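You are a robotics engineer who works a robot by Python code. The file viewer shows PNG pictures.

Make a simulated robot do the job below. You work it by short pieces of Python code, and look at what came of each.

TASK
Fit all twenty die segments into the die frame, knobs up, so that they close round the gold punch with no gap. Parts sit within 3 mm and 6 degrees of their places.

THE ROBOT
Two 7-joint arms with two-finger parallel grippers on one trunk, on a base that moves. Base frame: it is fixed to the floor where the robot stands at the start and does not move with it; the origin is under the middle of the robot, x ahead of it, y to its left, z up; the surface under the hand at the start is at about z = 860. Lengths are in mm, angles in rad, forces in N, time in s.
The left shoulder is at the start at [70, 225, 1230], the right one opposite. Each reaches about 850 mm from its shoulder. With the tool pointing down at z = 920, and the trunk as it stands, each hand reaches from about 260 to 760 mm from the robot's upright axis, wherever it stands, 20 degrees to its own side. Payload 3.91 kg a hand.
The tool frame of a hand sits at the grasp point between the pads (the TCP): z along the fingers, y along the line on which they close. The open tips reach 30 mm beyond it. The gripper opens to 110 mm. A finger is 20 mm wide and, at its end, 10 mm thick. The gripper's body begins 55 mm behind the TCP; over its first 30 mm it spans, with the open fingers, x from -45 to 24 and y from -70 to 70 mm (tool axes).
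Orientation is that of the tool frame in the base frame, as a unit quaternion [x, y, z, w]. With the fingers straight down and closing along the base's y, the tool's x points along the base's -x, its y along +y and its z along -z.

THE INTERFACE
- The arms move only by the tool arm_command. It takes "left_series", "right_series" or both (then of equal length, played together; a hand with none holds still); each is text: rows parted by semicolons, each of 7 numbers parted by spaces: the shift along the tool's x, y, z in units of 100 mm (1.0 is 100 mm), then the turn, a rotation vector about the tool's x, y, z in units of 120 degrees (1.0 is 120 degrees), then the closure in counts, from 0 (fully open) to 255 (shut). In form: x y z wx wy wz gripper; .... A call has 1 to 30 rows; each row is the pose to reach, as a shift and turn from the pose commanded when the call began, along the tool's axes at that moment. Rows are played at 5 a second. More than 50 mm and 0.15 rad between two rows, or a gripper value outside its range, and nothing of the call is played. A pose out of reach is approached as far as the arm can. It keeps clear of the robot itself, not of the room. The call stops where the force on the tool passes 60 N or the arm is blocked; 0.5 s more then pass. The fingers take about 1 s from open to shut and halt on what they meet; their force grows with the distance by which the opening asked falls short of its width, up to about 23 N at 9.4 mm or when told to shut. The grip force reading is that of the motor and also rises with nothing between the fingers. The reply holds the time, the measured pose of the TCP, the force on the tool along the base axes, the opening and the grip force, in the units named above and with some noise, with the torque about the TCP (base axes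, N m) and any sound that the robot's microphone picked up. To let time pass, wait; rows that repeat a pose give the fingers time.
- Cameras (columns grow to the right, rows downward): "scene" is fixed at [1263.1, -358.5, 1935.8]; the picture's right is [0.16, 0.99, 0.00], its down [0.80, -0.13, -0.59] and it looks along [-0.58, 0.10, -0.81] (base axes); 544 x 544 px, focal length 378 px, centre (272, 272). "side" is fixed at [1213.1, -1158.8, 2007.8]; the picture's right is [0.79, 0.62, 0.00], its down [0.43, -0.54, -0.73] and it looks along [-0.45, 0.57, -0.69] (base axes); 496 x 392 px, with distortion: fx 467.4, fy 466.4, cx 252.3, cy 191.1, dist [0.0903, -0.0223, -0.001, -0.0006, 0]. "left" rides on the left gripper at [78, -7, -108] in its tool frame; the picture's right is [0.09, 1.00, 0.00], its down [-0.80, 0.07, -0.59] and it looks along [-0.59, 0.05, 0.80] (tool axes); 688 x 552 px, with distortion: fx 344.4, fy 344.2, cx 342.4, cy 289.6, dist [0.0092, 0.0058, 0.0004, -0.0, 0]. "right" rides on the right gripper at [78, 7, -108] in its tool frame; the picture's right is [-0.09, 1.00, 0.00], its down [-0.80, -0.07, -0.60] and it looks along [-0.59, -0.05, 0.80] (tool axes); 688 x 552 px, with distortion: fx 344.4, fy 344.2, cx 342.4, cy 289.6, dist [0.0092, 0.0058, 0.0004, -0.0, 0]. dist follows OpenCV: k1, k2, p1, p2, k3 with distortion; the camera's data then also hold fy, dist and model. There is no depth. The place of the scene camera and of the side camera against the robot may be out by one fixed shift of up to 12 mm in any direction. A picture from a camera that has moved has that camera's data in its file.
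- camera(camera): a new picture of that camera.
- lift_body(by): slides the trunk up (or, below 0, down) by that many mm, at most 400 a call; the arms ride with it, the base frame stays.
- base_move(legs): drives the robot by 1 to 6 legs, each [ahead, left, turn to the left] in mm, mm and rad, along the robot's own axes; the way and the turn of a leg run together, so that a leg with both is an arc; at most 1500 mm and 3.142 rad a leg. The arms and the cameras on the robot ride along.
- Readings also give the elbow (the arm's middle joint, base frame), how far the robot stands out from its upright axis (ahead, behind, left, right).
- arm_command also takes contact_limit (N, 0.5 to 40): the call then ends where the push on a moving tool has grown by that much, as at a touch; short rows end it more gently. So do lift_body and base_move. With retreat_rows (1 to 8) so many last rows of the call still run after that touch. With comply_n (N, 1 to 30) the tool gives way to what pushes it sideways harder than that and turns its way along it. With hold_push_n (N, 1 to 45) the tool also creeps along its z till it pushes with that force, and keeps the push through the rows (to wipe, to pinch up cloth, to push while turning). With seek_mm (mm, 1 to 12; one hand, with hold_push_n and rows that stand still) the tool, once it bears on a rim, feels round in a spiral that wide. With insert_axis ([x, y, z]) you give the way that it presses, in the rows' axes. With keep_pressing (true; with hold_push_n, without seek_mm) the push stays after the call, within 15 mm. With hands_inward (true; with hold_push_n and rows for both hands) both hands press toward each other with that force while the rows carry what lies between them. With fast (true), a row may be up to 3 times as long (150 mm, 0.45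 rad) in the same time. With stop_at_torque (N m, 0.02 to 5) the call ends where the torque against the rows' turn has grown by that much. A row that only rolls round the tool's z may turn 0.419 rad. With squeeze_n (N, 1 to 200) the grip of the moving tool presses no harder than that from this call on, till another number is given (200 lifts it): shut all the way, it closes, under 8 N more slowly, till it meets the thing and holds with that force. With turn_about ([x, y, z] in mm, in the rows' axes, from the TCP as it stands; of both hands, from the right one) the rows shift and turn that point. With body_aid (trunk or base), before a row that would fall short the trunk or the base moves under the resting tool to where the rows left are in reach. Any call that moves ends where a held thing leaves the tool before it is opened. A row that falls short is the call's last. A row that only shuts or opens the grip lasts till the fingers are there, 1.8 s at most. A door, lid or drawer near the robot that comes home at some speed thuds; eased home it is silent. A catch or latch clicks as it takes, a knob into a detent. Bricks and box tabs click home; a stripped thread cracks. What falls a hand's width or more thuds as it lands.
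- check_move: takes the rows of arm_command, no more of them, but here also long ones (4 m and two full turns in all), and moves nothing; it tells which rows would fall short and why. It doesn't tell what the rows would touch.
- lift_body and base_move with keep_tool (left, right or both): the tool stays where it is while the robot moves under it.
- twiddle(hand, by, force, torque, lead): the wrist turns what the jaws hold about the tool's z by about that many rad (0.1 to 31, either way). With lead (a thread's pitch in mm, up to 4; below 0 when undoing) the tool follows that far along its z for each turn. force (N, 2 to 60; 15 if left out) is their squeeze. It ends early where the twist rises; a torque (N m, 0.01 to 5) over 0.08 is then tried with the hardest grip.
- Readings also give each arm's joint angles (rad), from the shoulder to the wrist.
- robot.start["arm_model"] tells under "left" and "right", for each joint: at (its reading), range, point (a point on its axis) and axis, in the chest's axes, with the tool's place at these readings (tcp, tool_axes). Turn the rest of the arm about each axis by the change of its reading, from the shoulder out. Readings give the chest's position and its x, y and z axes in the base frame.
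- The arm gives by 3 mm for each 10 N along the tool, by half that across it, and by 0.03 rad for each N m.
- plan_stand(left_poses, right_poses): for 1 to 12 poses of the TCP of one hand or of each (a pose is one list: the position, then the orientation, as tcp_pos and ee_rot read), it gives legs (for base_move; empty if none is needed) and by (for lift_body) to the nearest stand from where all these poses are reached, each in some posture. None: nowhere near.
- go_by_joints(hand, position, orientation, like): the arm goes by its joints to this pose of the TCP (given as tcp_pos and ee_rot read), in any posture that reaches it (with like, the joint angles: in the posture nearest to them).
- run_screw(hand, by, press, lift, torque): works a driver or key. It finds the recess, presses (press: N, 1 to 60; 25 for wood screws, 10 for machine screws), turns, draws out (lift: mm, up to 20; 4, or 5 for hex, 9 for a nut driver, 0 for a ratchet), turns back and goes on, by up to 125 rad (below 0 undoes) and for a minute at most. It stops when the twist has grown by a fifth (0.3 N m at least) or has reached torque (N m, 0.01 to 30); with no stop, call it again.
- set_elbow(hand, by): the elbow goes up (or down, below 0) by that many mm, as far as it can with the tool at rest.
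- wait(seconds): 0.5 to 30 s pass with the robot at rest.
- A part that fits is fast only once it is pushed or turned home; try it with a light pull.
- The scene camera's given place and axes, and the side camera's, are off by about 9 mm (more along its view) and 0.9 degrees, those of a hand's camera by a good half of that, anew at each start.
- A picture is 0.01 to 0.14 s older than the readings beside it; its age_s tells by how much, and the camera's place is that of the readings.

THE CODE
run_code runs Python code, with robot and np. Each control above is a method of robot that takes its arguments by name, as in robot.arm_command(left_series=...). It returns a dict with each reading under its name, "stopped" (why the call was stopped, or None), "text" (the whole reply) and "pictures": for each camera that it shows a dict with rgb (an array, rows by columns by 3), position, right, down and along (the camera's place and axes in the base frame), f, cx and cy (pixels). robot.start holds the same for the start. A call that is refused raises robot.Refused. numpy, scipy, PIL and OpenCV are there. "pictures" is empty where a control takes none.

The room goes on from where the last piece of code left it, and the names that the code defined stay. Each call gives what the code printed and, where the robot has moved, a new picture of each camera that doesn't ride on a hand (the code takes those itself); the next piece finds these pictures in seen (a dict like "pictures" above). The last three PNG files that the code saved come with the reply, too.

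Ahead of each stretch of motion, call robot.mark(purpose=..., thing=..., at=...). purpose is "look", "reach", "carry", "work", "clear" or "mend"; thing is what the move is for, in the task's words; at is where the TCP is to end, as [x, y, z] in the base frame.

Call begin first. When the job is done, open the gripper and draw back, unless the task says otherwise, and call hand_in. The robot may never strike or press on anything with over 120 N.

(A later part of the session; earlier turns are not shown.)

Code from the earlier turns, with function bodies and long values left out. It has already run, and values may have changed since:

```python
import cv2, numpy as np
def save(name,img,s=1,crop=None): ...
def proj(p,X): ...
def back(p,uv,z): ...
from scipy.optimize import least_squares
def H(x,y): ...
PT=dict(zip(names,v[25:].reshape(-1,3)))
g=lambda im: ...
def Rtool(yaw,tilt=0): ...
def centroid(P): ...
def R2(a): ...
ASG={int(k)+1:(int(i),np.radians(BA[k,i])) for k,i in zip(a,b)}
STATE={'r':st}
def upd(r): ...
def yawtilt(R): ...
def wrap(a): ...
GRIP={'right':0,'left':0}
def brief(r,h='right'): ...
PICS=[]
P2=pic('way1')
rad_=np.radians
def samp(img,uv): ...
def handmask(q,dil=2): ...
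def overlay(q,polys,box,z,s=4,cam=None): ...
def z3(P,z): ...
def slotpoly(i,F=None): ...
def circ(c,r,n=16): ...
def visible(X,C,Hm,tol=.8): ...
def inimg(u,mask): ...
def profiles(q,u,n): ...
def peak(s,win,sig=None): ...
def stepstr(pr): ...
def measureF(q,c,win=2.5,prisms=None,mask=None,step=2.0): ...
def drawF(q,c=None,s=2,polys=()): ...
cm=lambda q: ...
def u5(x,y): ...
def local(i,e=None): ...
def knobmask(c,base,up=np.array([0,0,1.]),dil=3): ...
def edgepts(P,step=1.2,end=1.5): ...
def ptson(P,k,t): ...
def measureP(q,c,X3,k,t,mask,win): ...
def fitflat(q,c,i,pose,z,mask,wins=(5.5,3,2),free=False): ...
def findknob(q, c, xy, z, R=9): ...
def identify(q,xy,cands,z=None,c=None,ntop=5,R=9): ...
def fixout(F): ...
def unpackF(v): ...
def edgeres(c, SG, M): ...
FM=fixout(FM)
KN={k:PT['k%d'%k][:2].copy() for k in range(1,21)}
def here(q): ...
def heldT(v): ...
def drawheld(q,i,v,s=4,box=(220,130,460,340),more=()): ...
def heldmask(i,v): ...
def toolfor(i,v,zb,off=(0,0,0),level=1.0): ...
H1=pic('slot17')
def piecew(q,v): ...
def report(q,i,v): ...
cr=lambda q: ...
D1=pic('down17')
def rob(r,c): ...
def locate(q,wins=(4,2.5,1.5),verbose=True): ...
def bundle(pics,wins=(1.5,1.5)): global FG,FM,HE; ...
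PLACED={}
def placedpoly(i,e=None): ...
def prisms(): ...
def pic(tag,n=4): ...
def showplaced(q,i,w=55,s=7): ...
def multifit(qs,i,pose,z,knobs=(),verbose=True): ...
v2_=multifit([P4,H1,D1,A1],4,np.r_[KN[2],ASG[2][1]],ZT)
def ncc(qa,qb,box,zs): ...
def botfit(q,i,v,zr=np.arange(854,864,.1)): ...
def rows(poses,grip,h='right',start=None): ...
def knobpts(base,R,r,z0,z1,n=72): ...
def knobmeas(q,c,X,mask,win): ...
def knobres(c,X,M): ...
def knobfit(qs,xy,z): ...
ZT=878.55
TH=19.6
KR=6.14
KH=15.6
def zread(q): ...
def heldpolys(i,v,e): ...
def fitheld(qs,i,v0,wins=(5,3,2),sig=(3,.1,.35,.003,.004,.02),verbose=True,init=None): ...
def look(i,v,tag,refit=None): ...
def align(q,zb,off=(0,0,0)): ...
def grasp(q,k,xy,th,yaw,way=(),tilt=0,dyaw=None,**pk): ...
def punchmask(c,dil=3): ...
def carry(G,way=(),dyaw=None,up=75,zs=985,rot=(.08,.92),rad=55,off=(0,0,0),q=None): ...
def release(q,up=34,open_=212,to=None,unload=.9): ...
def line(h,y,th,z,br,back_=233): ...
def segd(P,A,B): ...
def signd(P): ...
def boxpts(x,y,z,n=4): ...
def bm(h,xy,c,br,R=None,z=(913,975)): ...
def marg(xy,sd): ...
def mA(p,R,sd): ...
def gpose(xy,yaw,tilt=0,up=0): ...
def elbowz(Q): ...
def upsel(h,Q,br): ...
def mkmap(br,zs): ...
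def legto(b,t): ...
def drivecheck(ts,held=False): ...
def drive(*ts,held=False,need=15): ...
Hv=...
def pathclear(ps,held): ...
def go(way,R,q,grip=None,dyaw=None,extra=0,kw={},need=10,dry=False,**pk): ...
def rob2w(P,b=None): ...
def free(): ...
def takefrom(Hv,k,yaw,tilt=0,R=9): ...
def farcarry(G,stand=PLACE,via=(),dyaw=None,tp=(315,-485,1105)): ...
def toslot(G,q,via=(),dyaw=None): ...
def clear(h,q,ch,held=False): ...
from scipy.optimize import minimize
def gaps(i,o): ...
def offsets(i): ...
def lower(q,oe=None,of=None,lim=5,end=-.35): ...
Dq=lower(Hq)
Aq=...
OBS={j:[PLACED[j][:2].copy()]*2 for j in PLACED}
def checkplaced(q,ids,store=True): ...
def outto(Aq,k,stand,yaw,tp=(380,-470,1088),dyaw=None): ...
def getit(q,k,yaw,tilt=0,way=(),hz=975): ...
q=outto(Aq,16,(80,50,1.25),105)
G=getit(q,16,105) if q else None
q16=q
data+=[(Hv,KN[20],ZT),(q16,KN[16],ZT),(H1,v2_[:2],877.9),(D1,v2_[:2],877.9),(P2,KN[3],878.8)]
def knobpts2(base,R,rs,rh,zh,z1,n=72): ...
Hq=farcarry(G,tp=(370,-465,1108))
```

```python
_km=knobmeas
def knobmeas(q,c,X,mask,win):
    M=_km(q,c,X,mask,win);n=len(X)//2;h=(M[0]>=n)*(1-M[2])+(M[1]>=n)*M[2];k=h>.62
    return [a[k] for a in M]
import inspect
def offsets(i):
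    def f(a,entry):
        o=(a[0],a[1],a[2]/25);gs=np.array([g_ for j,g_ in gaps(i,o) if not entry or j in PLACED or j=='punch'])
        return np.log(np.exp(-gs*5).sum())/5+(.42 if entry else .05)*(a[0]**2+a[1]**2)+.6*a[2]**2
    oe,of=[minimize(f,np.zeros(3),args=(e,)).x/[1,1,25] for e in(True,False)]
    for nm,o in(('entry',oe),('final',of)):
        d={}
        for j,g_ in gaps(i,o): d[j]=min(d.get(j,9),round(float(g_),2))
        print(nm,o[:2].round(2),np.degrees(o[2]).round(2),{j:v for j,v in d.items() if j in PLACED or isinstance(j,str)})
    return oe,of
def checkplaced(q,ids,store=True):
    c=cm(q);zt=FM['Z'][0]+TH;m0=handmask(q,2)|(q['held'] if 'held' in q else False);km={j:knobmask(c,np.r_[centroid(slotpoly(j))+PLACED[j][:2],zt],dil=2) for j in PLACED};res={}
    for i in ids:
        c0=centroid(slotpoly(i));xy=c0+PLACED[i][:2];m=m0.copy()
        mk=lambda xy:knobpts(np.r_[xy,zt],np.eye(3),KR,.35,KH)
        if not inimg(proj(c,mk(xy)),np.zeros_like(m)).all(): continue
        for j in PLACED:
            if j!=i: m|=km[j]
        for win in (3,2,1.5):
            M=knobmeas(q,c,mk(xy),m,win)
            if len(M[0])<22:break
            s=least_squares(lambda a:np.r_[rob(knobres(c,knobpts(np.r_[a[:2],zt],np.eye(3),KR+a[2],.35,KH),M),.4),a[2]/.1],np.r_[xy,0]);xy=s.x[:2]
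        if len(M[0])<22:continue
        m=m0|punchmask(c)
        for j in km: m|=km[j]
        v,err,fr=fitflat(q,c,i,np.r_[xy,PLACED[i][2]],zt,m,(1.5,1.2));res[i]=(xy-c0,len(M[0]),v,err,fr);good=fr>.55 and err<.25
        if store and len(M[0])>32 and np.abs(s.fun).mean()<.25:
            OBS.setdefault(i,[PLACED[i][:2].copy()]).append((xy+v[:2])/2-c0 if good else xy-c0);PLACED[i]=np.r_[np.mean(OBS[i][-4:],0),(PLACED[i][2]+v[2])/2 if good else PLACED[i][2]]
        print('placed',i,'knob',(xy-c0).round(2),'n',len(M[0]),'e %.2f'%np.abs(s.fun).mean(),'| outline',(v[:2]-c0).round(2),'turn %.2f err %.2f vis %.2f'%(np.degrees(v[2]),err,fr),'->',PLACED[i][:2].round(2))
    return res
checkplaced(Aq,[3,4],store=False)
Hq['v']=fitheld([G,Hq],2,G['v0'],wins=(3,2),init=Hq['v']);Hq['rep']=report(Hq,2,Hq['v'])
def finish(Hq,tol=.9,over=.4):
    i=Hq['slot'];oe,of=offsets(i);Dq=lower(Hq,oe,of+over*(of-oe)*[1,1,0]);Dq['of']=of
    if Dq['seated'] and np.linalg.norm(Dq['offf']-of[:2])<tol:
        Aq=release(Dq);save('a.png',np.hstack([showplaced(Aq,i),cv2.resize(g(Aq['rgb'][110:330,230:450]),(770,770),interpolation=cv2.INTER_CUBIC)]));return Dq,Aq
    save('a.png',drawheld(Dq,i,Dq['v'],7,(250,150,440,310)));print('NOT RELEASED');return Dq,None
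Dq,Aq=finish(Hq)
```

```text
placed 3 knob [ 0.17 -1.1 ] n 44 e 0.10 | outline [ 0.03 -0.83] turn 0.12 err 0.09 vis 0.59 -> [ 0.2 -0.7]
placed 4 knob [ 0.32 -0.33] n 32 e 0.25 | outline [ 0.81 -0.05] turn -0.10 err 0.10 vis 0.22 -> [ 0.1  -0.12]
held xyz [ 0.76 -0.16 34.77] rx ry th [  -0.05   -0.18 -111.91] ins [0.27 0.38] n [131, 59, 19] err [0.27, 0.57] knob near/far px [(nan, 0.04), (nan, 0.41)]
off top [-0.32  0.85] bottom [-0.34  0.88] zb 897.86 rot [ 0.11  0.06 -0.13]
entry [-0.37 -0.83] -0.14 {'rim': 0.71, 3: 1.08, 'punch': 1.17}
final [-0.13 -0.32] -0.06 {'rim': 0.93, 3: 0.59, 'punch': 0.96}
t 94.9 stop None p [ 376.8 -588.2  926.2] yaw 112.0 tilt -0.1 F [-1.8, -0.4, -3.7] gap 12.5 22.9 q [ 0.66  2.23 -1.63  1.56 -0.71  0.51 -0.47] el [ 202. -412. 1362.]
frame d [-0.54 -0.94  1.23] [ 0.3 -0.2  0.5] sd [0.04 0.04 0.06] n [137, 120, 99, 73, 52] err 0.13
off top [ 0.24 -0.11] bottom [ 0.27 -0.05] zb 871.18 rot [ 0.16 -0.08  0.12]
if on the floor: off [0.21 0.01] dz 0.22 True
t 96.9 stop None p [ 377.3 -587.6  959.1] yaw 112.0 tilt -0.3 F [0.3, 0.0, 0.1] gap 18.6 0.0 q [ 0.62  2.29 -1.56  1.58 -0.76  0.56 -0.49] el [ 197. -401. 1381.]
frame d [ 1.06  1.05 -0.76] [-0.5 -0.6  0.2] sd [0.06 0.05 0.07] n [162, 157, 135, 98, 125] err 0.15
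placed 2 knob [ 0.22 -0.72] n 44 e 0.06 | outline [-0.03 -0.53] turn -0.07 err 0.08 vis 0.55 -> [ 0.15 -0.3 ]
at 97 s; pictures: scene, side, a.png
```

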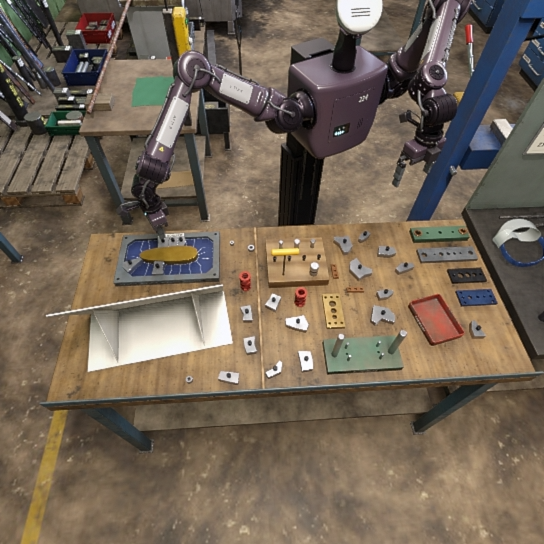

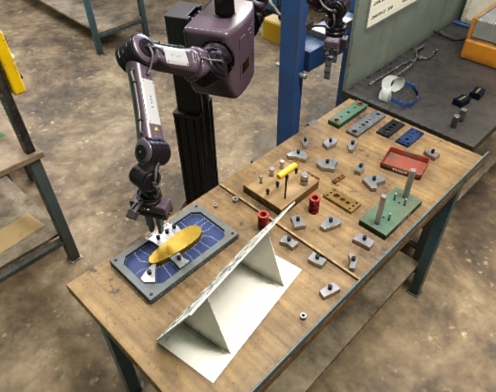

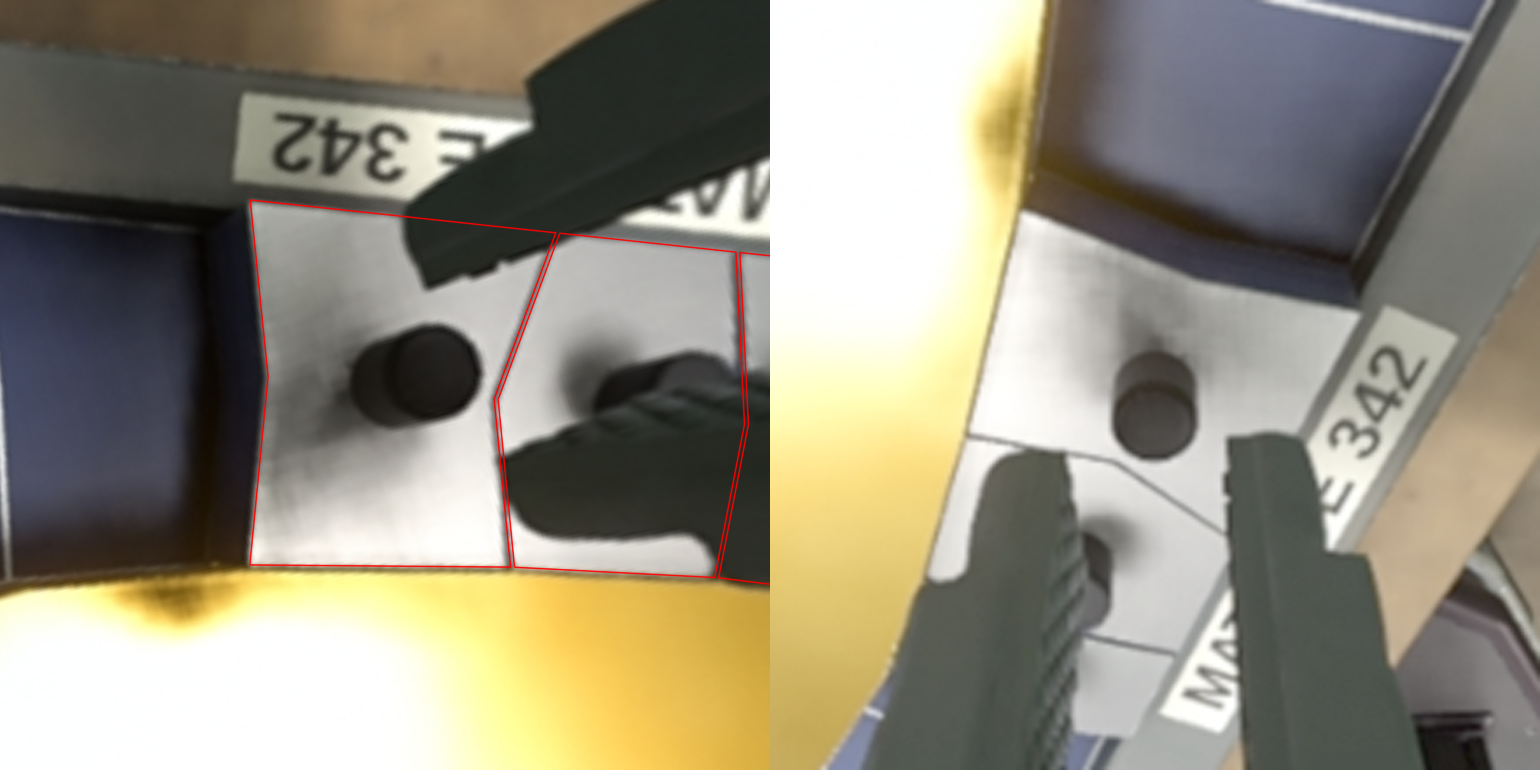

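```python
def gapprof(q,A,B,z=None,w=4):
    c=cm(q);z=FM['Z'][0]+TH if z is None else z;e=(B-A)/np.linalg.norm(B-A);n=np.array([-e[1],e[0]]);ss=np.arange(-w,w+.01,.1);T=np.linspace(.12,.88,25);X=A+(B-A)*T[:,None]
    m=handmask(q,3)|(q['held'] if 'held' in q else False)
    for j in PLACED: m=m|knobmask(c,np.r_[centroid(slotpoly(j)),z],dil=2)
    ok=inimg(proj(c,z3(X+n*w,z)),m)&inimg(proj(c,z3(X-n*w,z)),m)
    if ok.sum()<4:return None
    im=(q['rgb'].astype(float).mean(2)/255)**2.2;pr=np.array([samp(im,proj(c,z3(X[ok]+n*s,z))).mean() for s in ss])
    bg=np.interp(ss,[-w+.7,w-.7],[pr[:14].mean(),pr[-14:].mean()]);d=1-pr/bg;k=np.abs(ss-ss[d.argmax()])<1.8
    return round(float(d[k].sum()*.1),2),round(float((d[k]*ss[k]).sum()/d[k].sum()),2),round(float(d.max()),2),int(ok.sum()),n.round(2).tolist()
for q in [p for p in PICS if p['tag'] in('after3','slot2','after2')]:
    for L in (3,4):
        print(q['tag'],L,gapprof(q,FM['OUT'][L],FM['KI'][L]),gapprof(q,FM['KI'][L],FM['IN'][L]))
c0=centroid(slotpoly(2));save('a.png',overlay(Aq,[],(c0[0]-38,c0[0]+38.01,c0[1]-30,c0[1]+70.01),FM['Z'][0]+TH,16))
```

```text
after3 3 (1.08, -2.8, 0.79, 25, [0.35, 0.94]) (0.09, -36.77, 0.85, 25, [-0.1, 1.0])
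after3 4 None None
slot2 3 None None
slot2 4 None None
after2 3 (0.8, -0.3, 0.63, 11, [0.35, 0.94]) None
after2 4 (1.29, -0.25, 0.74, 12, [-0.05, 1.0]) None
at 97 s; pictures: a.png
```

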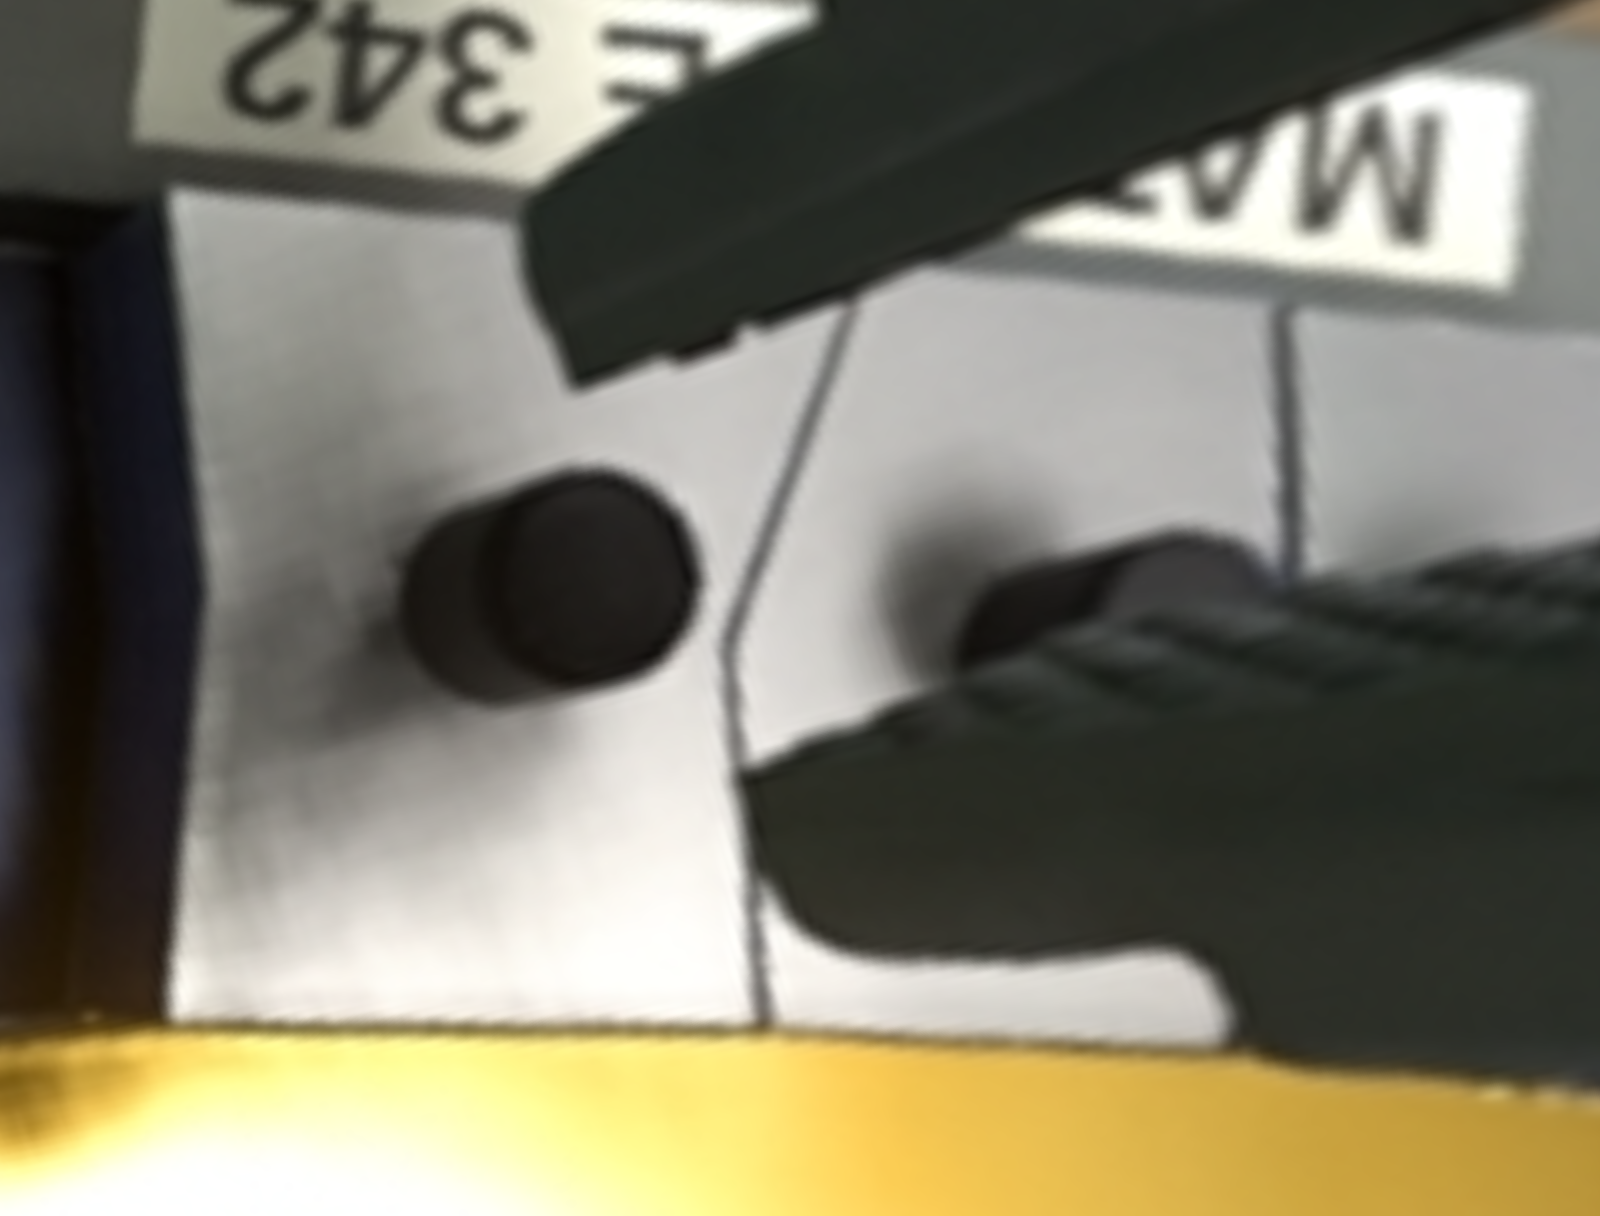

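```python
PLACED[3]=np.array([.2,-.4,0]);PLACED[2]=np.array([.15,-.25,0]);OBS[3]=[PLACED[3][:2].copy()]*3;OBS[2]=[PLACED[2][:2].copy()]*3
def trystand(sd,wps,q):
    # wps: (x,y,z,yaw deg continuous,tilt) in the room, as if the base stood at sd
    b=np.array(STATE['r']['robot x, y, heading']);a=b[2]-sd[2];p0,R0_=here(q);y0=yawtilt(R0_)[0];q7=STATE['r']['right_joint angles'][6];ps=[];pp,py,pt_=p0,y0,yawtilt(R0_)[1]
    for w in wps:
        p=np.r_[b[:2]+R2(a)@(np.array(w[:2],float)-sd[:2]),w[2]];y=rad_(w[3])+a;tl=rad_(w[4]) if len(w)>4 else 0
        n=int(abs(y-py)//2.5)+1
        for u in np.arange(1,n+1)/n: ps.append((pp+(p-pp)*u,Rtool(py+(y-py)*u,pt_+(tl-pt_)*u)))
        pp,py,pt_=p,y,tl
    t=robot.check_move(right_series=rows(ps,186,start=(p0,R0_)))['text'];return 'ok' if 'every row' in t else t[24:150]
c1=centroid(slotpoly(1))
for sd in [(137,40,.55),(137,40,.62),(134,0,.6),(134,0,.7),(128,-60,.6),(128,-60,.7)]:
    print(sd,trystand(sd,[(560,-330,1000,100),(680,-265,1010,95),(790,-215,1040,90),(879,-186,1040,90),(879,-186,912,90),(879,-186,1030,90),(780,-220,1010,90),(680,-270,1000,90),(590,-320,1000,90),(450,-480,995,92),(*c1,985,94),(*c1,922,94)],Aq))
```

```text
(137, 40, 0.55) ort: row 10, 11, 12 (row 10: joint 2, 5 at its end (1 is at the shoulder); short by 62.0 mm and 0.0 rad; another posture of th
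(137, 40, 0.62) ort: row 10, 11, 12 (row 10: joint 2, 5 at its end (1 is at the shoulder); short by 112.0 mm and 0.017 rad; another posture of
(134, 0, 0.6) ort: row 10, 11, 12 (row 10: joint 2, 5 at its end (1 is at the shoulder); short by 95.0 mm and 0.017 rad; another posture of 
(134, 0, 0.7) ort: row 10, 11, 12 (row 10: joint 2, 5 at its end (1 is at the shoulder); short by 152.0 mm and 0.017 rad; another posture of
(128, -60, 0.6) ort: row 10, 11, 12 (row 10: joint 2, 5 at its end (1 is at the shoulder); short by 75.0 mm and 0.0 rad; another posture of th
(128, -60, 0.7) ort: row 10, 11, 12 (row 10: joint 2, 5 at its end (1 is at the shoulder); short by 129.0 mm and 0.017 rad; another posture of
at 97 s; pictures: scene, side
```

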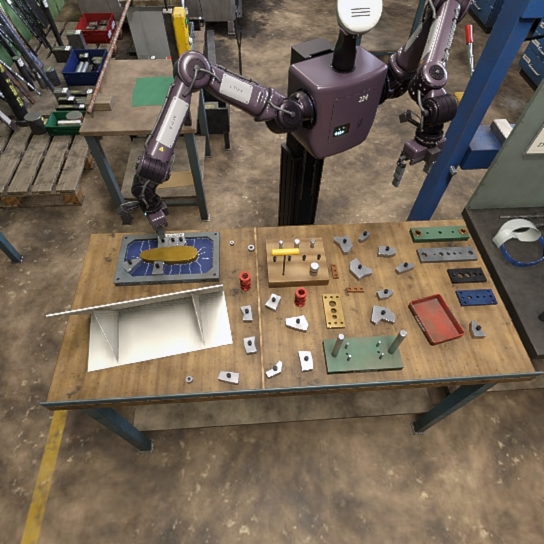

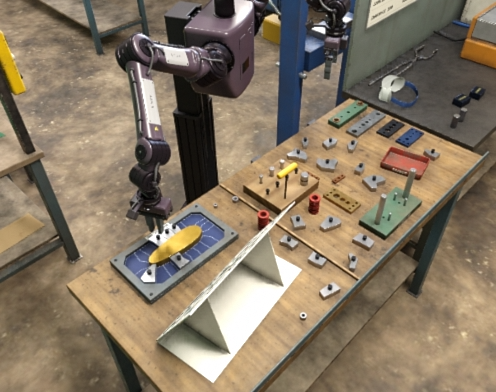

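```python
for sd in [(137,40,.5),(137,40,.55),(137,40,.62),(134,0,.55),(134,0,.62),(128,-60,.6),(128,-60,.7)]:
    print(sd,trystand(sd,[(600,-330,1000,100),(680,-265,1010,95),(790,-215,1040,90),(879,-186,1040,90),(879,-186,912,90),(879,-186,1030,90),(780,-220,1010,90),(680,-270,995,90),(605,-330,995,90),(570,-470,985,92),(500,-590,980,92),(*c1,980,94),(*c1,922,94)],Aq))
```

```text
(137, 40, 0.5) ok
(137, 40, 0.55) ok
(137, 40, 0.62) ok
(134, 0, 0.55) ok
(134, 0, 0.62) ok
(128, -60, 0.6) ok
(128, -60, 0.7) ort: row 11, 12, 13 (row 11: joint 2, 5 at its end (1 is at the shoulder); short by 85.0 mm and 0.0 rad; another posture of th
at 97 s; pictures: scene, side
```

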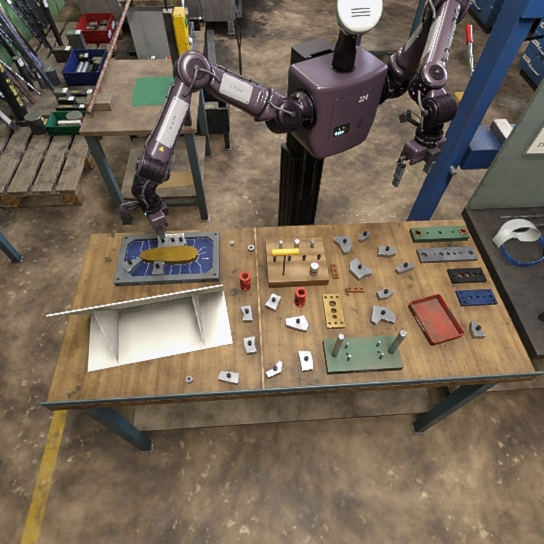

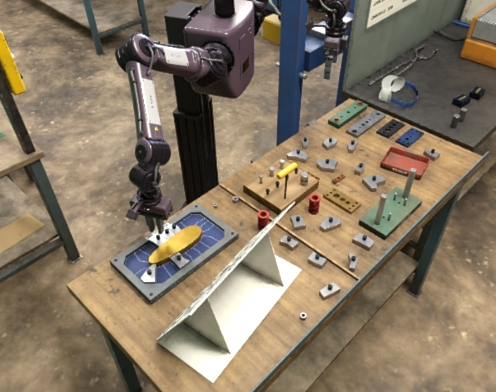

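```python
MID=(137,35,.53)
for k in (6,8,9,10): KN[k]=PT['k%d'%k][:2]+[2,4]
robot.mark(purpose='reach',thing='die segment',at=[879,-186,913])
q=drive(MID)
if q:
    p,R=gpose(KN[9],92,0,64)
    r=go([(575,-430,1000),(610,-320,1005),(700,-255,1015),p+[-25,-8,45],p],R,q,grip=186,rad=60,need=15)
    if r:
        Hv=pic('hover9');a=identify(Hv,KN[9],free());save('a.png',Hv['rgb'],2);save('b.png',a['im'])
```

```text
drive clearance {'left': (209, 'screen', 'elbow', 1171), 'right': (45, 'sign', 'hand', 931)} edge 234
t 98.5 stop None p [ 548.3 -534.4  959.4] yaw 122.0 tilt -0.2 F [0.3, -0.2, -1.0] gap 18.6 0.0 q [ 0.62  2.29 -1.56  1.59 -0.76  0.56 -0.49] el [ 337. -380. 1380.]
[133.5, 35.9, 0.531]
rows 15 clear (27, 'sign', 'hand') q7 end 0.58
t 102.7 stop None p [ 881.  -187.4  979. ] yaw 92.3 tilt 0.1 F [-0.7, 0.0, 0.6] gap 32.5 0.0 q [-1.03  2.34  0.29  0.98 -1.    0.77  0.66] el [ 583. -206. 1323.]
knob [ 878.5 -188.2] [(1, 354, 0.22, 3.9), (10, 173, 0.75, 2.6), (11, 178, 0.86, 1.8), (1, 175, 0.95, 2.0), (10, 358, 1.05, 2.4)] inset 0.29 err 0.22 vis 1.00 knob local [-0.   0.2]
at 103 s; pictures: scene, side, a.png, b.png
```

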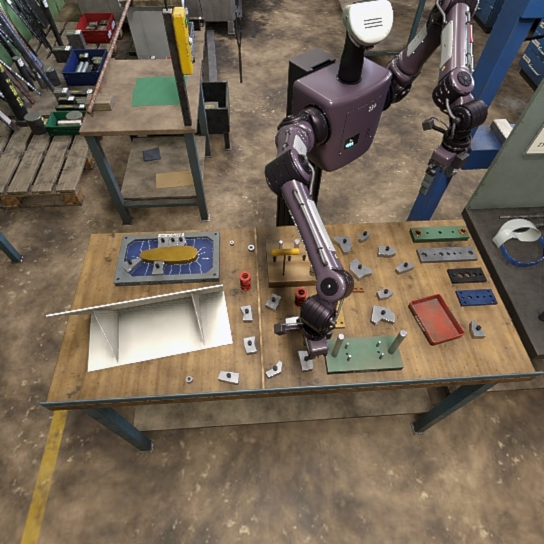

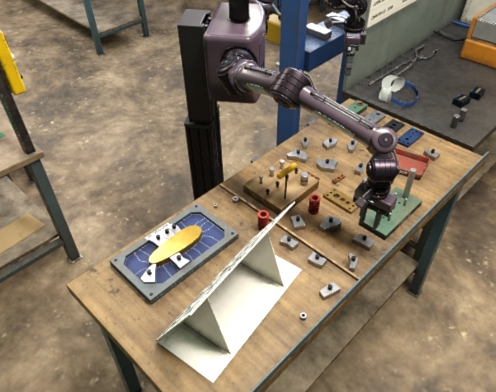

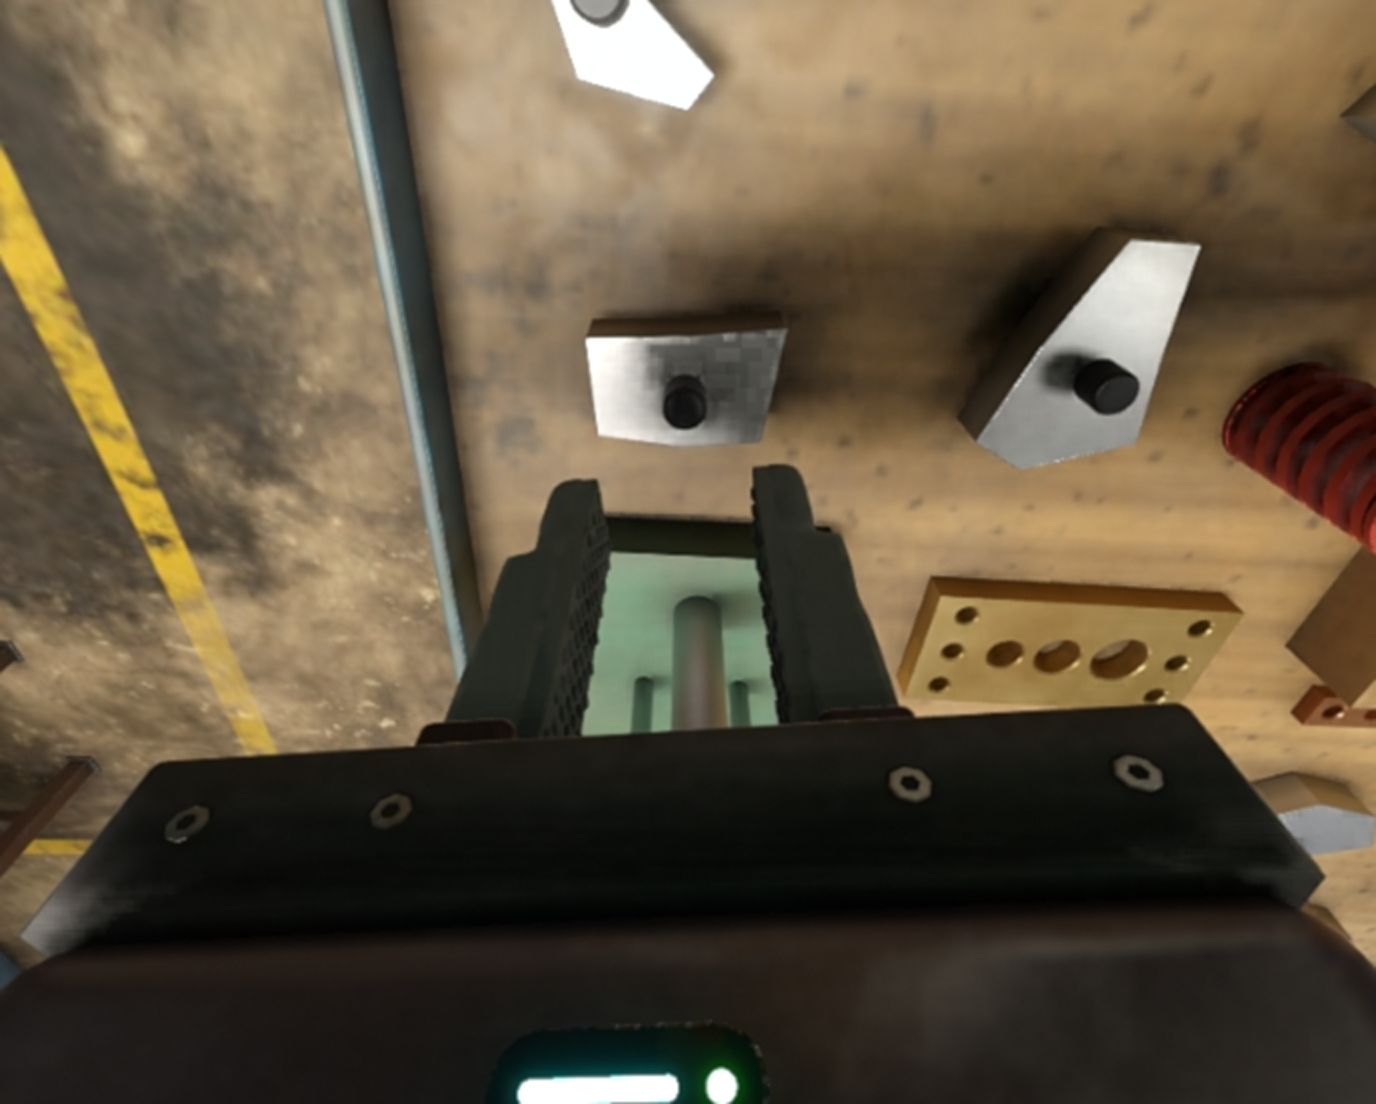

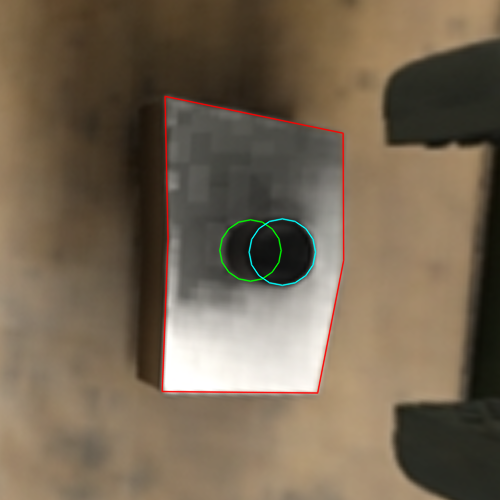

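```python
pb=back(cm(Hv),np.array(H(697,597)),878);print('post foot edge',pb.round())
a=identify(Hv,KN[8],free());ASG[8]=(a['slot'],a['pose'][2]);KN[8]=a['pose'][:2].copy()
G=takefrom(Hv,9,91) if pb[1]>-122 else None
if G:
    save('a.png',drawheld(G,1,G['v'],5,(260,160,440,320)))
    Hq=carry(G,way=[(780,-222,1010),(690,-262,1005),(610,-325,1003),(572,-470,990),(500,-590,985)],up=85,zs=985)
    if Hq: save('b.png',drawheld(Hq,Hq['slot'],Hq['v'],6,(240,130,450,320)))
```

```text
post foot edge [ 878. -107.  878.]
knob [ 755.6 -186.3] [(16, 108, 0.19, 4.4), (10, 61, 0.86, 2.2), (10, 239, 1.04, 2.1), (16, 313, 1.18, 1.7), (9, 268, 1.26, 1.8)] inset 0.19 err 0.19 vis 1.00 knob local [0.1 0.1]
knob [ 878.5 -188.2] [(1, 354, 0.22, 3.9), (10, 173, 0.75, 2.6), (11, 178, 0.86, 1.8), (1, 175, 0.95, 2.0), (10, 358, 1.05, 2.4)] inset 0.29 err 0.22 vis 1.00 knob local [-0.   0.2]
rows 6 clear (28, 'post1', 'hand') q7 end 0.84
t 104.7 stop None p [ 878.7 -190.   912.1] yaw 90.8 tilt 0.1 F [0.6, 0.7, -0.6] gap 12.2 23.1 q [-1.15  2.35  0.22  1.   -0.73  0.76  0.87] el [ 588. -197. 1299.]
prior [ 0.   -0.2  33.58] [  0.    -0.07 -96.35]
held xyz [-0.26 -0.12 33.64] rx ry th [ -0.02  -0.07 -96.32] ins [0.25] n [131, 27, 19] err [0.22] knob near/far px [(nan, 0.12)]
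rows 21 clear (7, 'sign', 'held') q7 end -0.29
NOT RUN every row is in reach
at 105 s; pictures: scene, side, a.png
```

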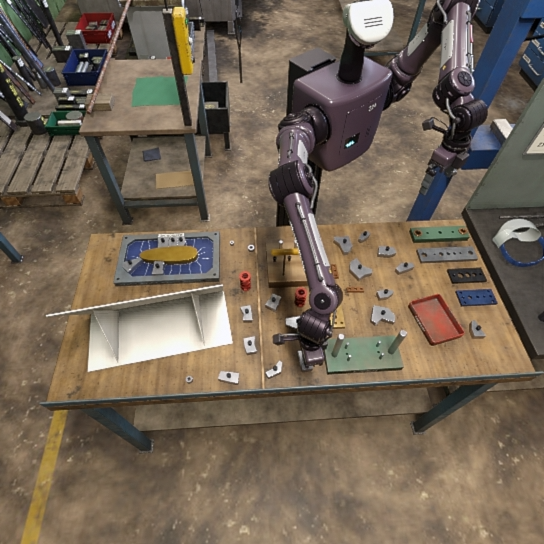

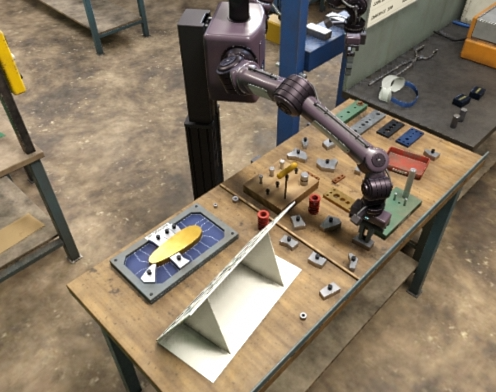

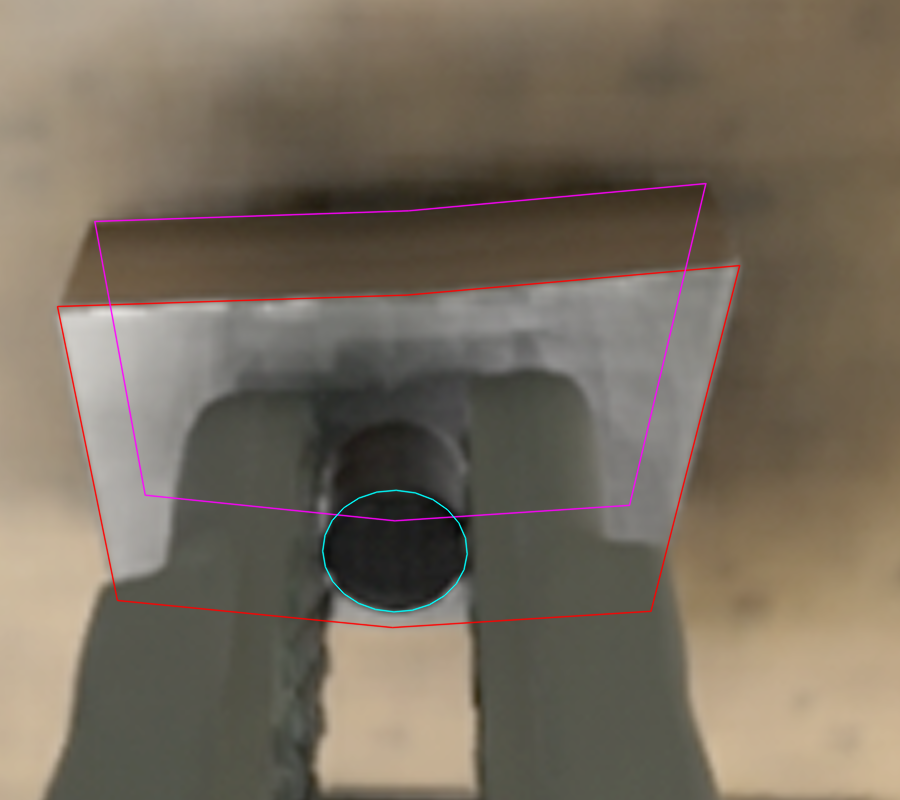

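```python
Hq=carry(G,way=[(780,-222,1010),(685,-268,1008),(590,-330,1005),(548,-470,990),(490,-590,985)],up=85,zs=985)
if Hq: checkplaced(Hq,[2,3,14,17],store=False);save('b.png',drawheld(Hq,Hq['slot'],Hq['v'],6,(240,130,450,320)))
```

```text
rows 21 clear (22, 'spr1', 'held') q7 end -0.31
t 109.4 stop None p [ 374.9 -625.8  949.1] yaw 96.6 tilt -0.2 F [-0.6, -0.1, -3.4] gap 12.1 23.3 q [ 0.7   2.4  -2.09  1.47 -0.39  0.7  -0.24] el [ 293. -376. 1385.]
frame d [ 0.21 -0.73 -0.24] [ 0.5 -0.3 -0.6] sd [0.06 0.05 0.09] n [147, 102, 76, 76, 86] err 0.14
held xyz [-0.24 -0.08 33.69] rx ry th [ -0.03  -0.07 -96.25] ins [0.27 0.36] n [130, 28, 19] err [0.23, 0.24] knob near/far px [(nan, 0.0), (nan, 0.43)]
held xyz [-0.12 -0.11 33.71] rx ry th [ -0.01  -0.09 -96.35] ins [0.41] n [129, 68, 19] err [0.31] knob near/far px [(nan, 0.21)]
off top [ 0.62 -0.33] bottom [ 0.69 -0.23] zb 894.84 rot [ 0.29 -0.18  0.38]
placed 2 knob [ 0.22 -0.55] n 31 e 0.16 | outline [ 0.22 -0.55] turn 0.00 err 9.00 vis 0.00 -> [ 0.15 -0.25]
placed 14 knob [0.14 0.74] n 39 e 0.19 | outline [0.26 0.59] turn -0.13 err 0.08 vis 0.69 -> [0.12 0.6 ]
placed 17 knob [0.8  0.31] n 50 e 0.11 | outline [0.81 0.53] turn 0.06 err 0.11 vis 0.66 -> [0.87 0.31]
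at 109 s; pictures: scene, side, b.png
```

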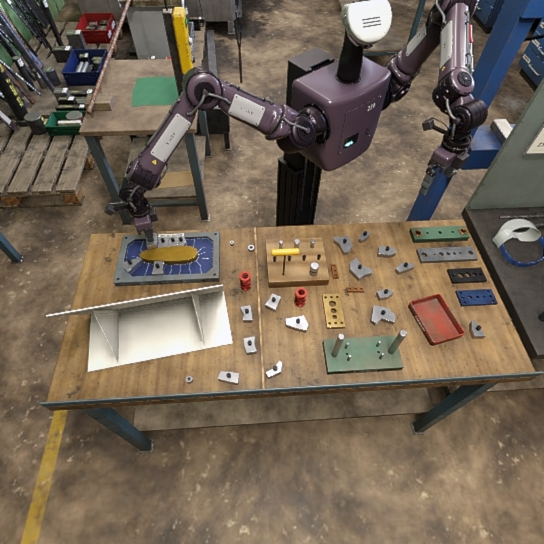

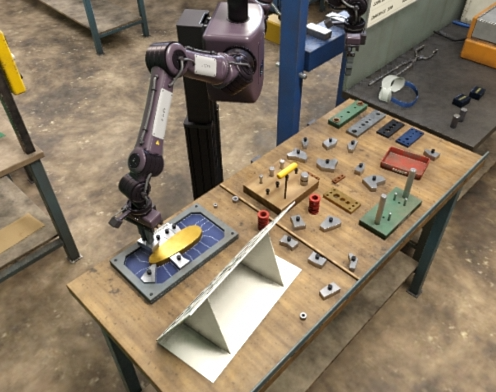

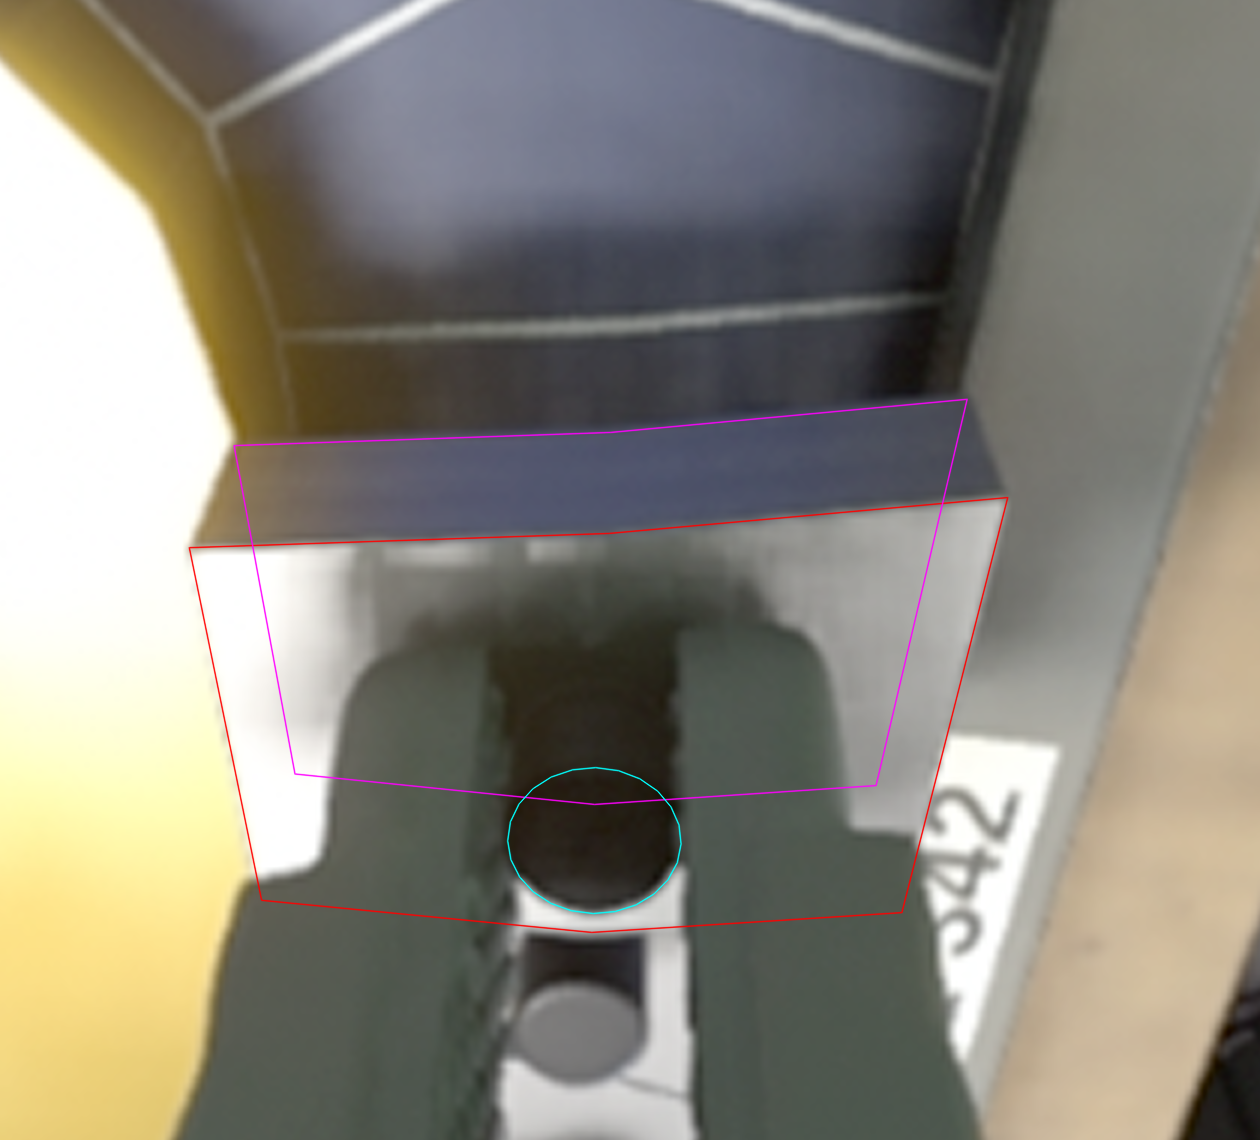

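```python
ZH=902.0
def release(q,up=34,open_=212):
    i=q['slot'];p,R=here(q);robot.mark(purpose='clear',thing='die segment',at=(p+[0,0,up]).round(1).tolist());o=np.r_[q['offf'],q['rep'][2][2]]
    ps=[(p,R)]+[(p+[0,0,z],R) for z in (5,17,29,up)]
    r=upd(robot.arm_command(right_series=rows(ps,open_,start=(p,R))));GRIP['right']=open_;brief(r);PLACED[i]=o;OBS[i]=[o[:2].copy()]*2
    q2=pic('after%d'%i);locate(q2);checkplaced(q2,[i]);checkplaced(q2,[j for j in((i-1)%20,(i+1)%20) if j in PLACED],store=False)
    for L,j in((i,(i-1)%20),((i+1)%20,(i+1)%20)):
        if j in PLACED: print('seam',L,gapprof(q2,FM['OUT'][L],FM['KI'][L],w=3),gapprof(q2,FM['KI'][L],FM['IN'][L],w=3))
    return q2
def lower(q,oe=None,of=None,lim=5,end=-.8):
    i,v=q['slot'],q['v'];zf=FM['Z'][0];zb=q['rep'][1]
    if oe is None: oe,of=offsets(i)
    zs=[zb-(.4 if zb>896 else 0)]+([zb-1.2] if zb<898.5 else [])+[z for z in (905,901,897,893.5,890,887.5,885,881.5,877,zf+2.5,zf+.4,zf+end) if z<zb-1.8]
    w=lambda z:np.clip((z-884.9)/(887.6-884.9),0,1)
    r=upd(robot.arm_command(right_series=rows([toolfor(i,v,z,w(z)*np.array(oe)+(1-w(z))*np.array(of)) for z in zs],255,start=here(q)),contact_limit=lim));brief(r)
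    D=look(i,v,'down%d'%i);B,zb,w=D['rep'];c=cm(D);P,Rw=piecew(D,v);d=P-c['position'];Pf=P+d*(zf+TH-P[2])/d[2]
    D['offf']=Pf[:2]-centroid(slotpoly(i));D['of']=of;D['seated']=abs(zb-zf)<1.7;print('if on the floor: off',D['offf'].round(2),'dz %.2f'%(zb-zf),D['seated']);return D
Dq,Aq=finish(Hq)
```

```text
entry [-0.48 -0.73] 0.02 {'rim': 0.64, 2: 1.41, 'punch': 1.38}
final [-0.12 -0.13] 0.01 {'rim': 0.95, 2: 0.86, 'punch': 0.98}
t 112.1 stop None p [ 375.9 -624.4  923.9] yaw 96.1 tilt 0.3 F [-0.3, -0.5, -2.4] gap 12.1 22.6 q [ 0.74  2.36 -2.14  1.45 -0.38  0.65 -0.23] el [ 297. -386. 1372.]
frame d [ 0.06 -0.01  0.72] [ 0.4 -0.4  0. ] sd [0.04 0.05 0.08] n [104, 85, 64, 53, 62] err 0.15
off top [ 0.14 -0.57] bottom [ 0.17 -0.64] zb 870.30 rot [-0.23 -0.09 -0.18]
if on the floor: off [ 0.14 -0.94] dz -0.66 True
t 113.8 stop None p [ 376.7 -624.7  957.9] yaw 96.1 tilt 0.2 F [-0.9, -0.2, 0.3] gap 18.5 0.1 q [ 0.67  2.42 -2.07  1.48 -0.4   0.7  -0.23] el [ 293. -376. 1392.]
frame d [-0.33  0.28 -0.18] [-0.6  0.1  0.2] sd [0.06 0.06 0.09] n [124, 114, 90, 76, 94] err 0.14
placed 1 knob [ 0.15 -1.04] n 44 e 0.08 | outline [-0.   -0.94] turn -0.01 err 0.07 vis 0.61 -> [ 0.12 -0.96]
placed 2 knob [ 0.16 -0.6 ] n 45 e 0.11 | outline [-1.35 -0.17] turn 1.03 err 0.11 vis 0.19 -> [ 0.15 -0.25]
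seam 2 (1.29, -0.69, 0.82, 9, [-0.1, 0.99]) (1.27, -0.63, 0.82, 6, [0.1, 1.0])
at 114 s; pictures: scene, side, a.png
```

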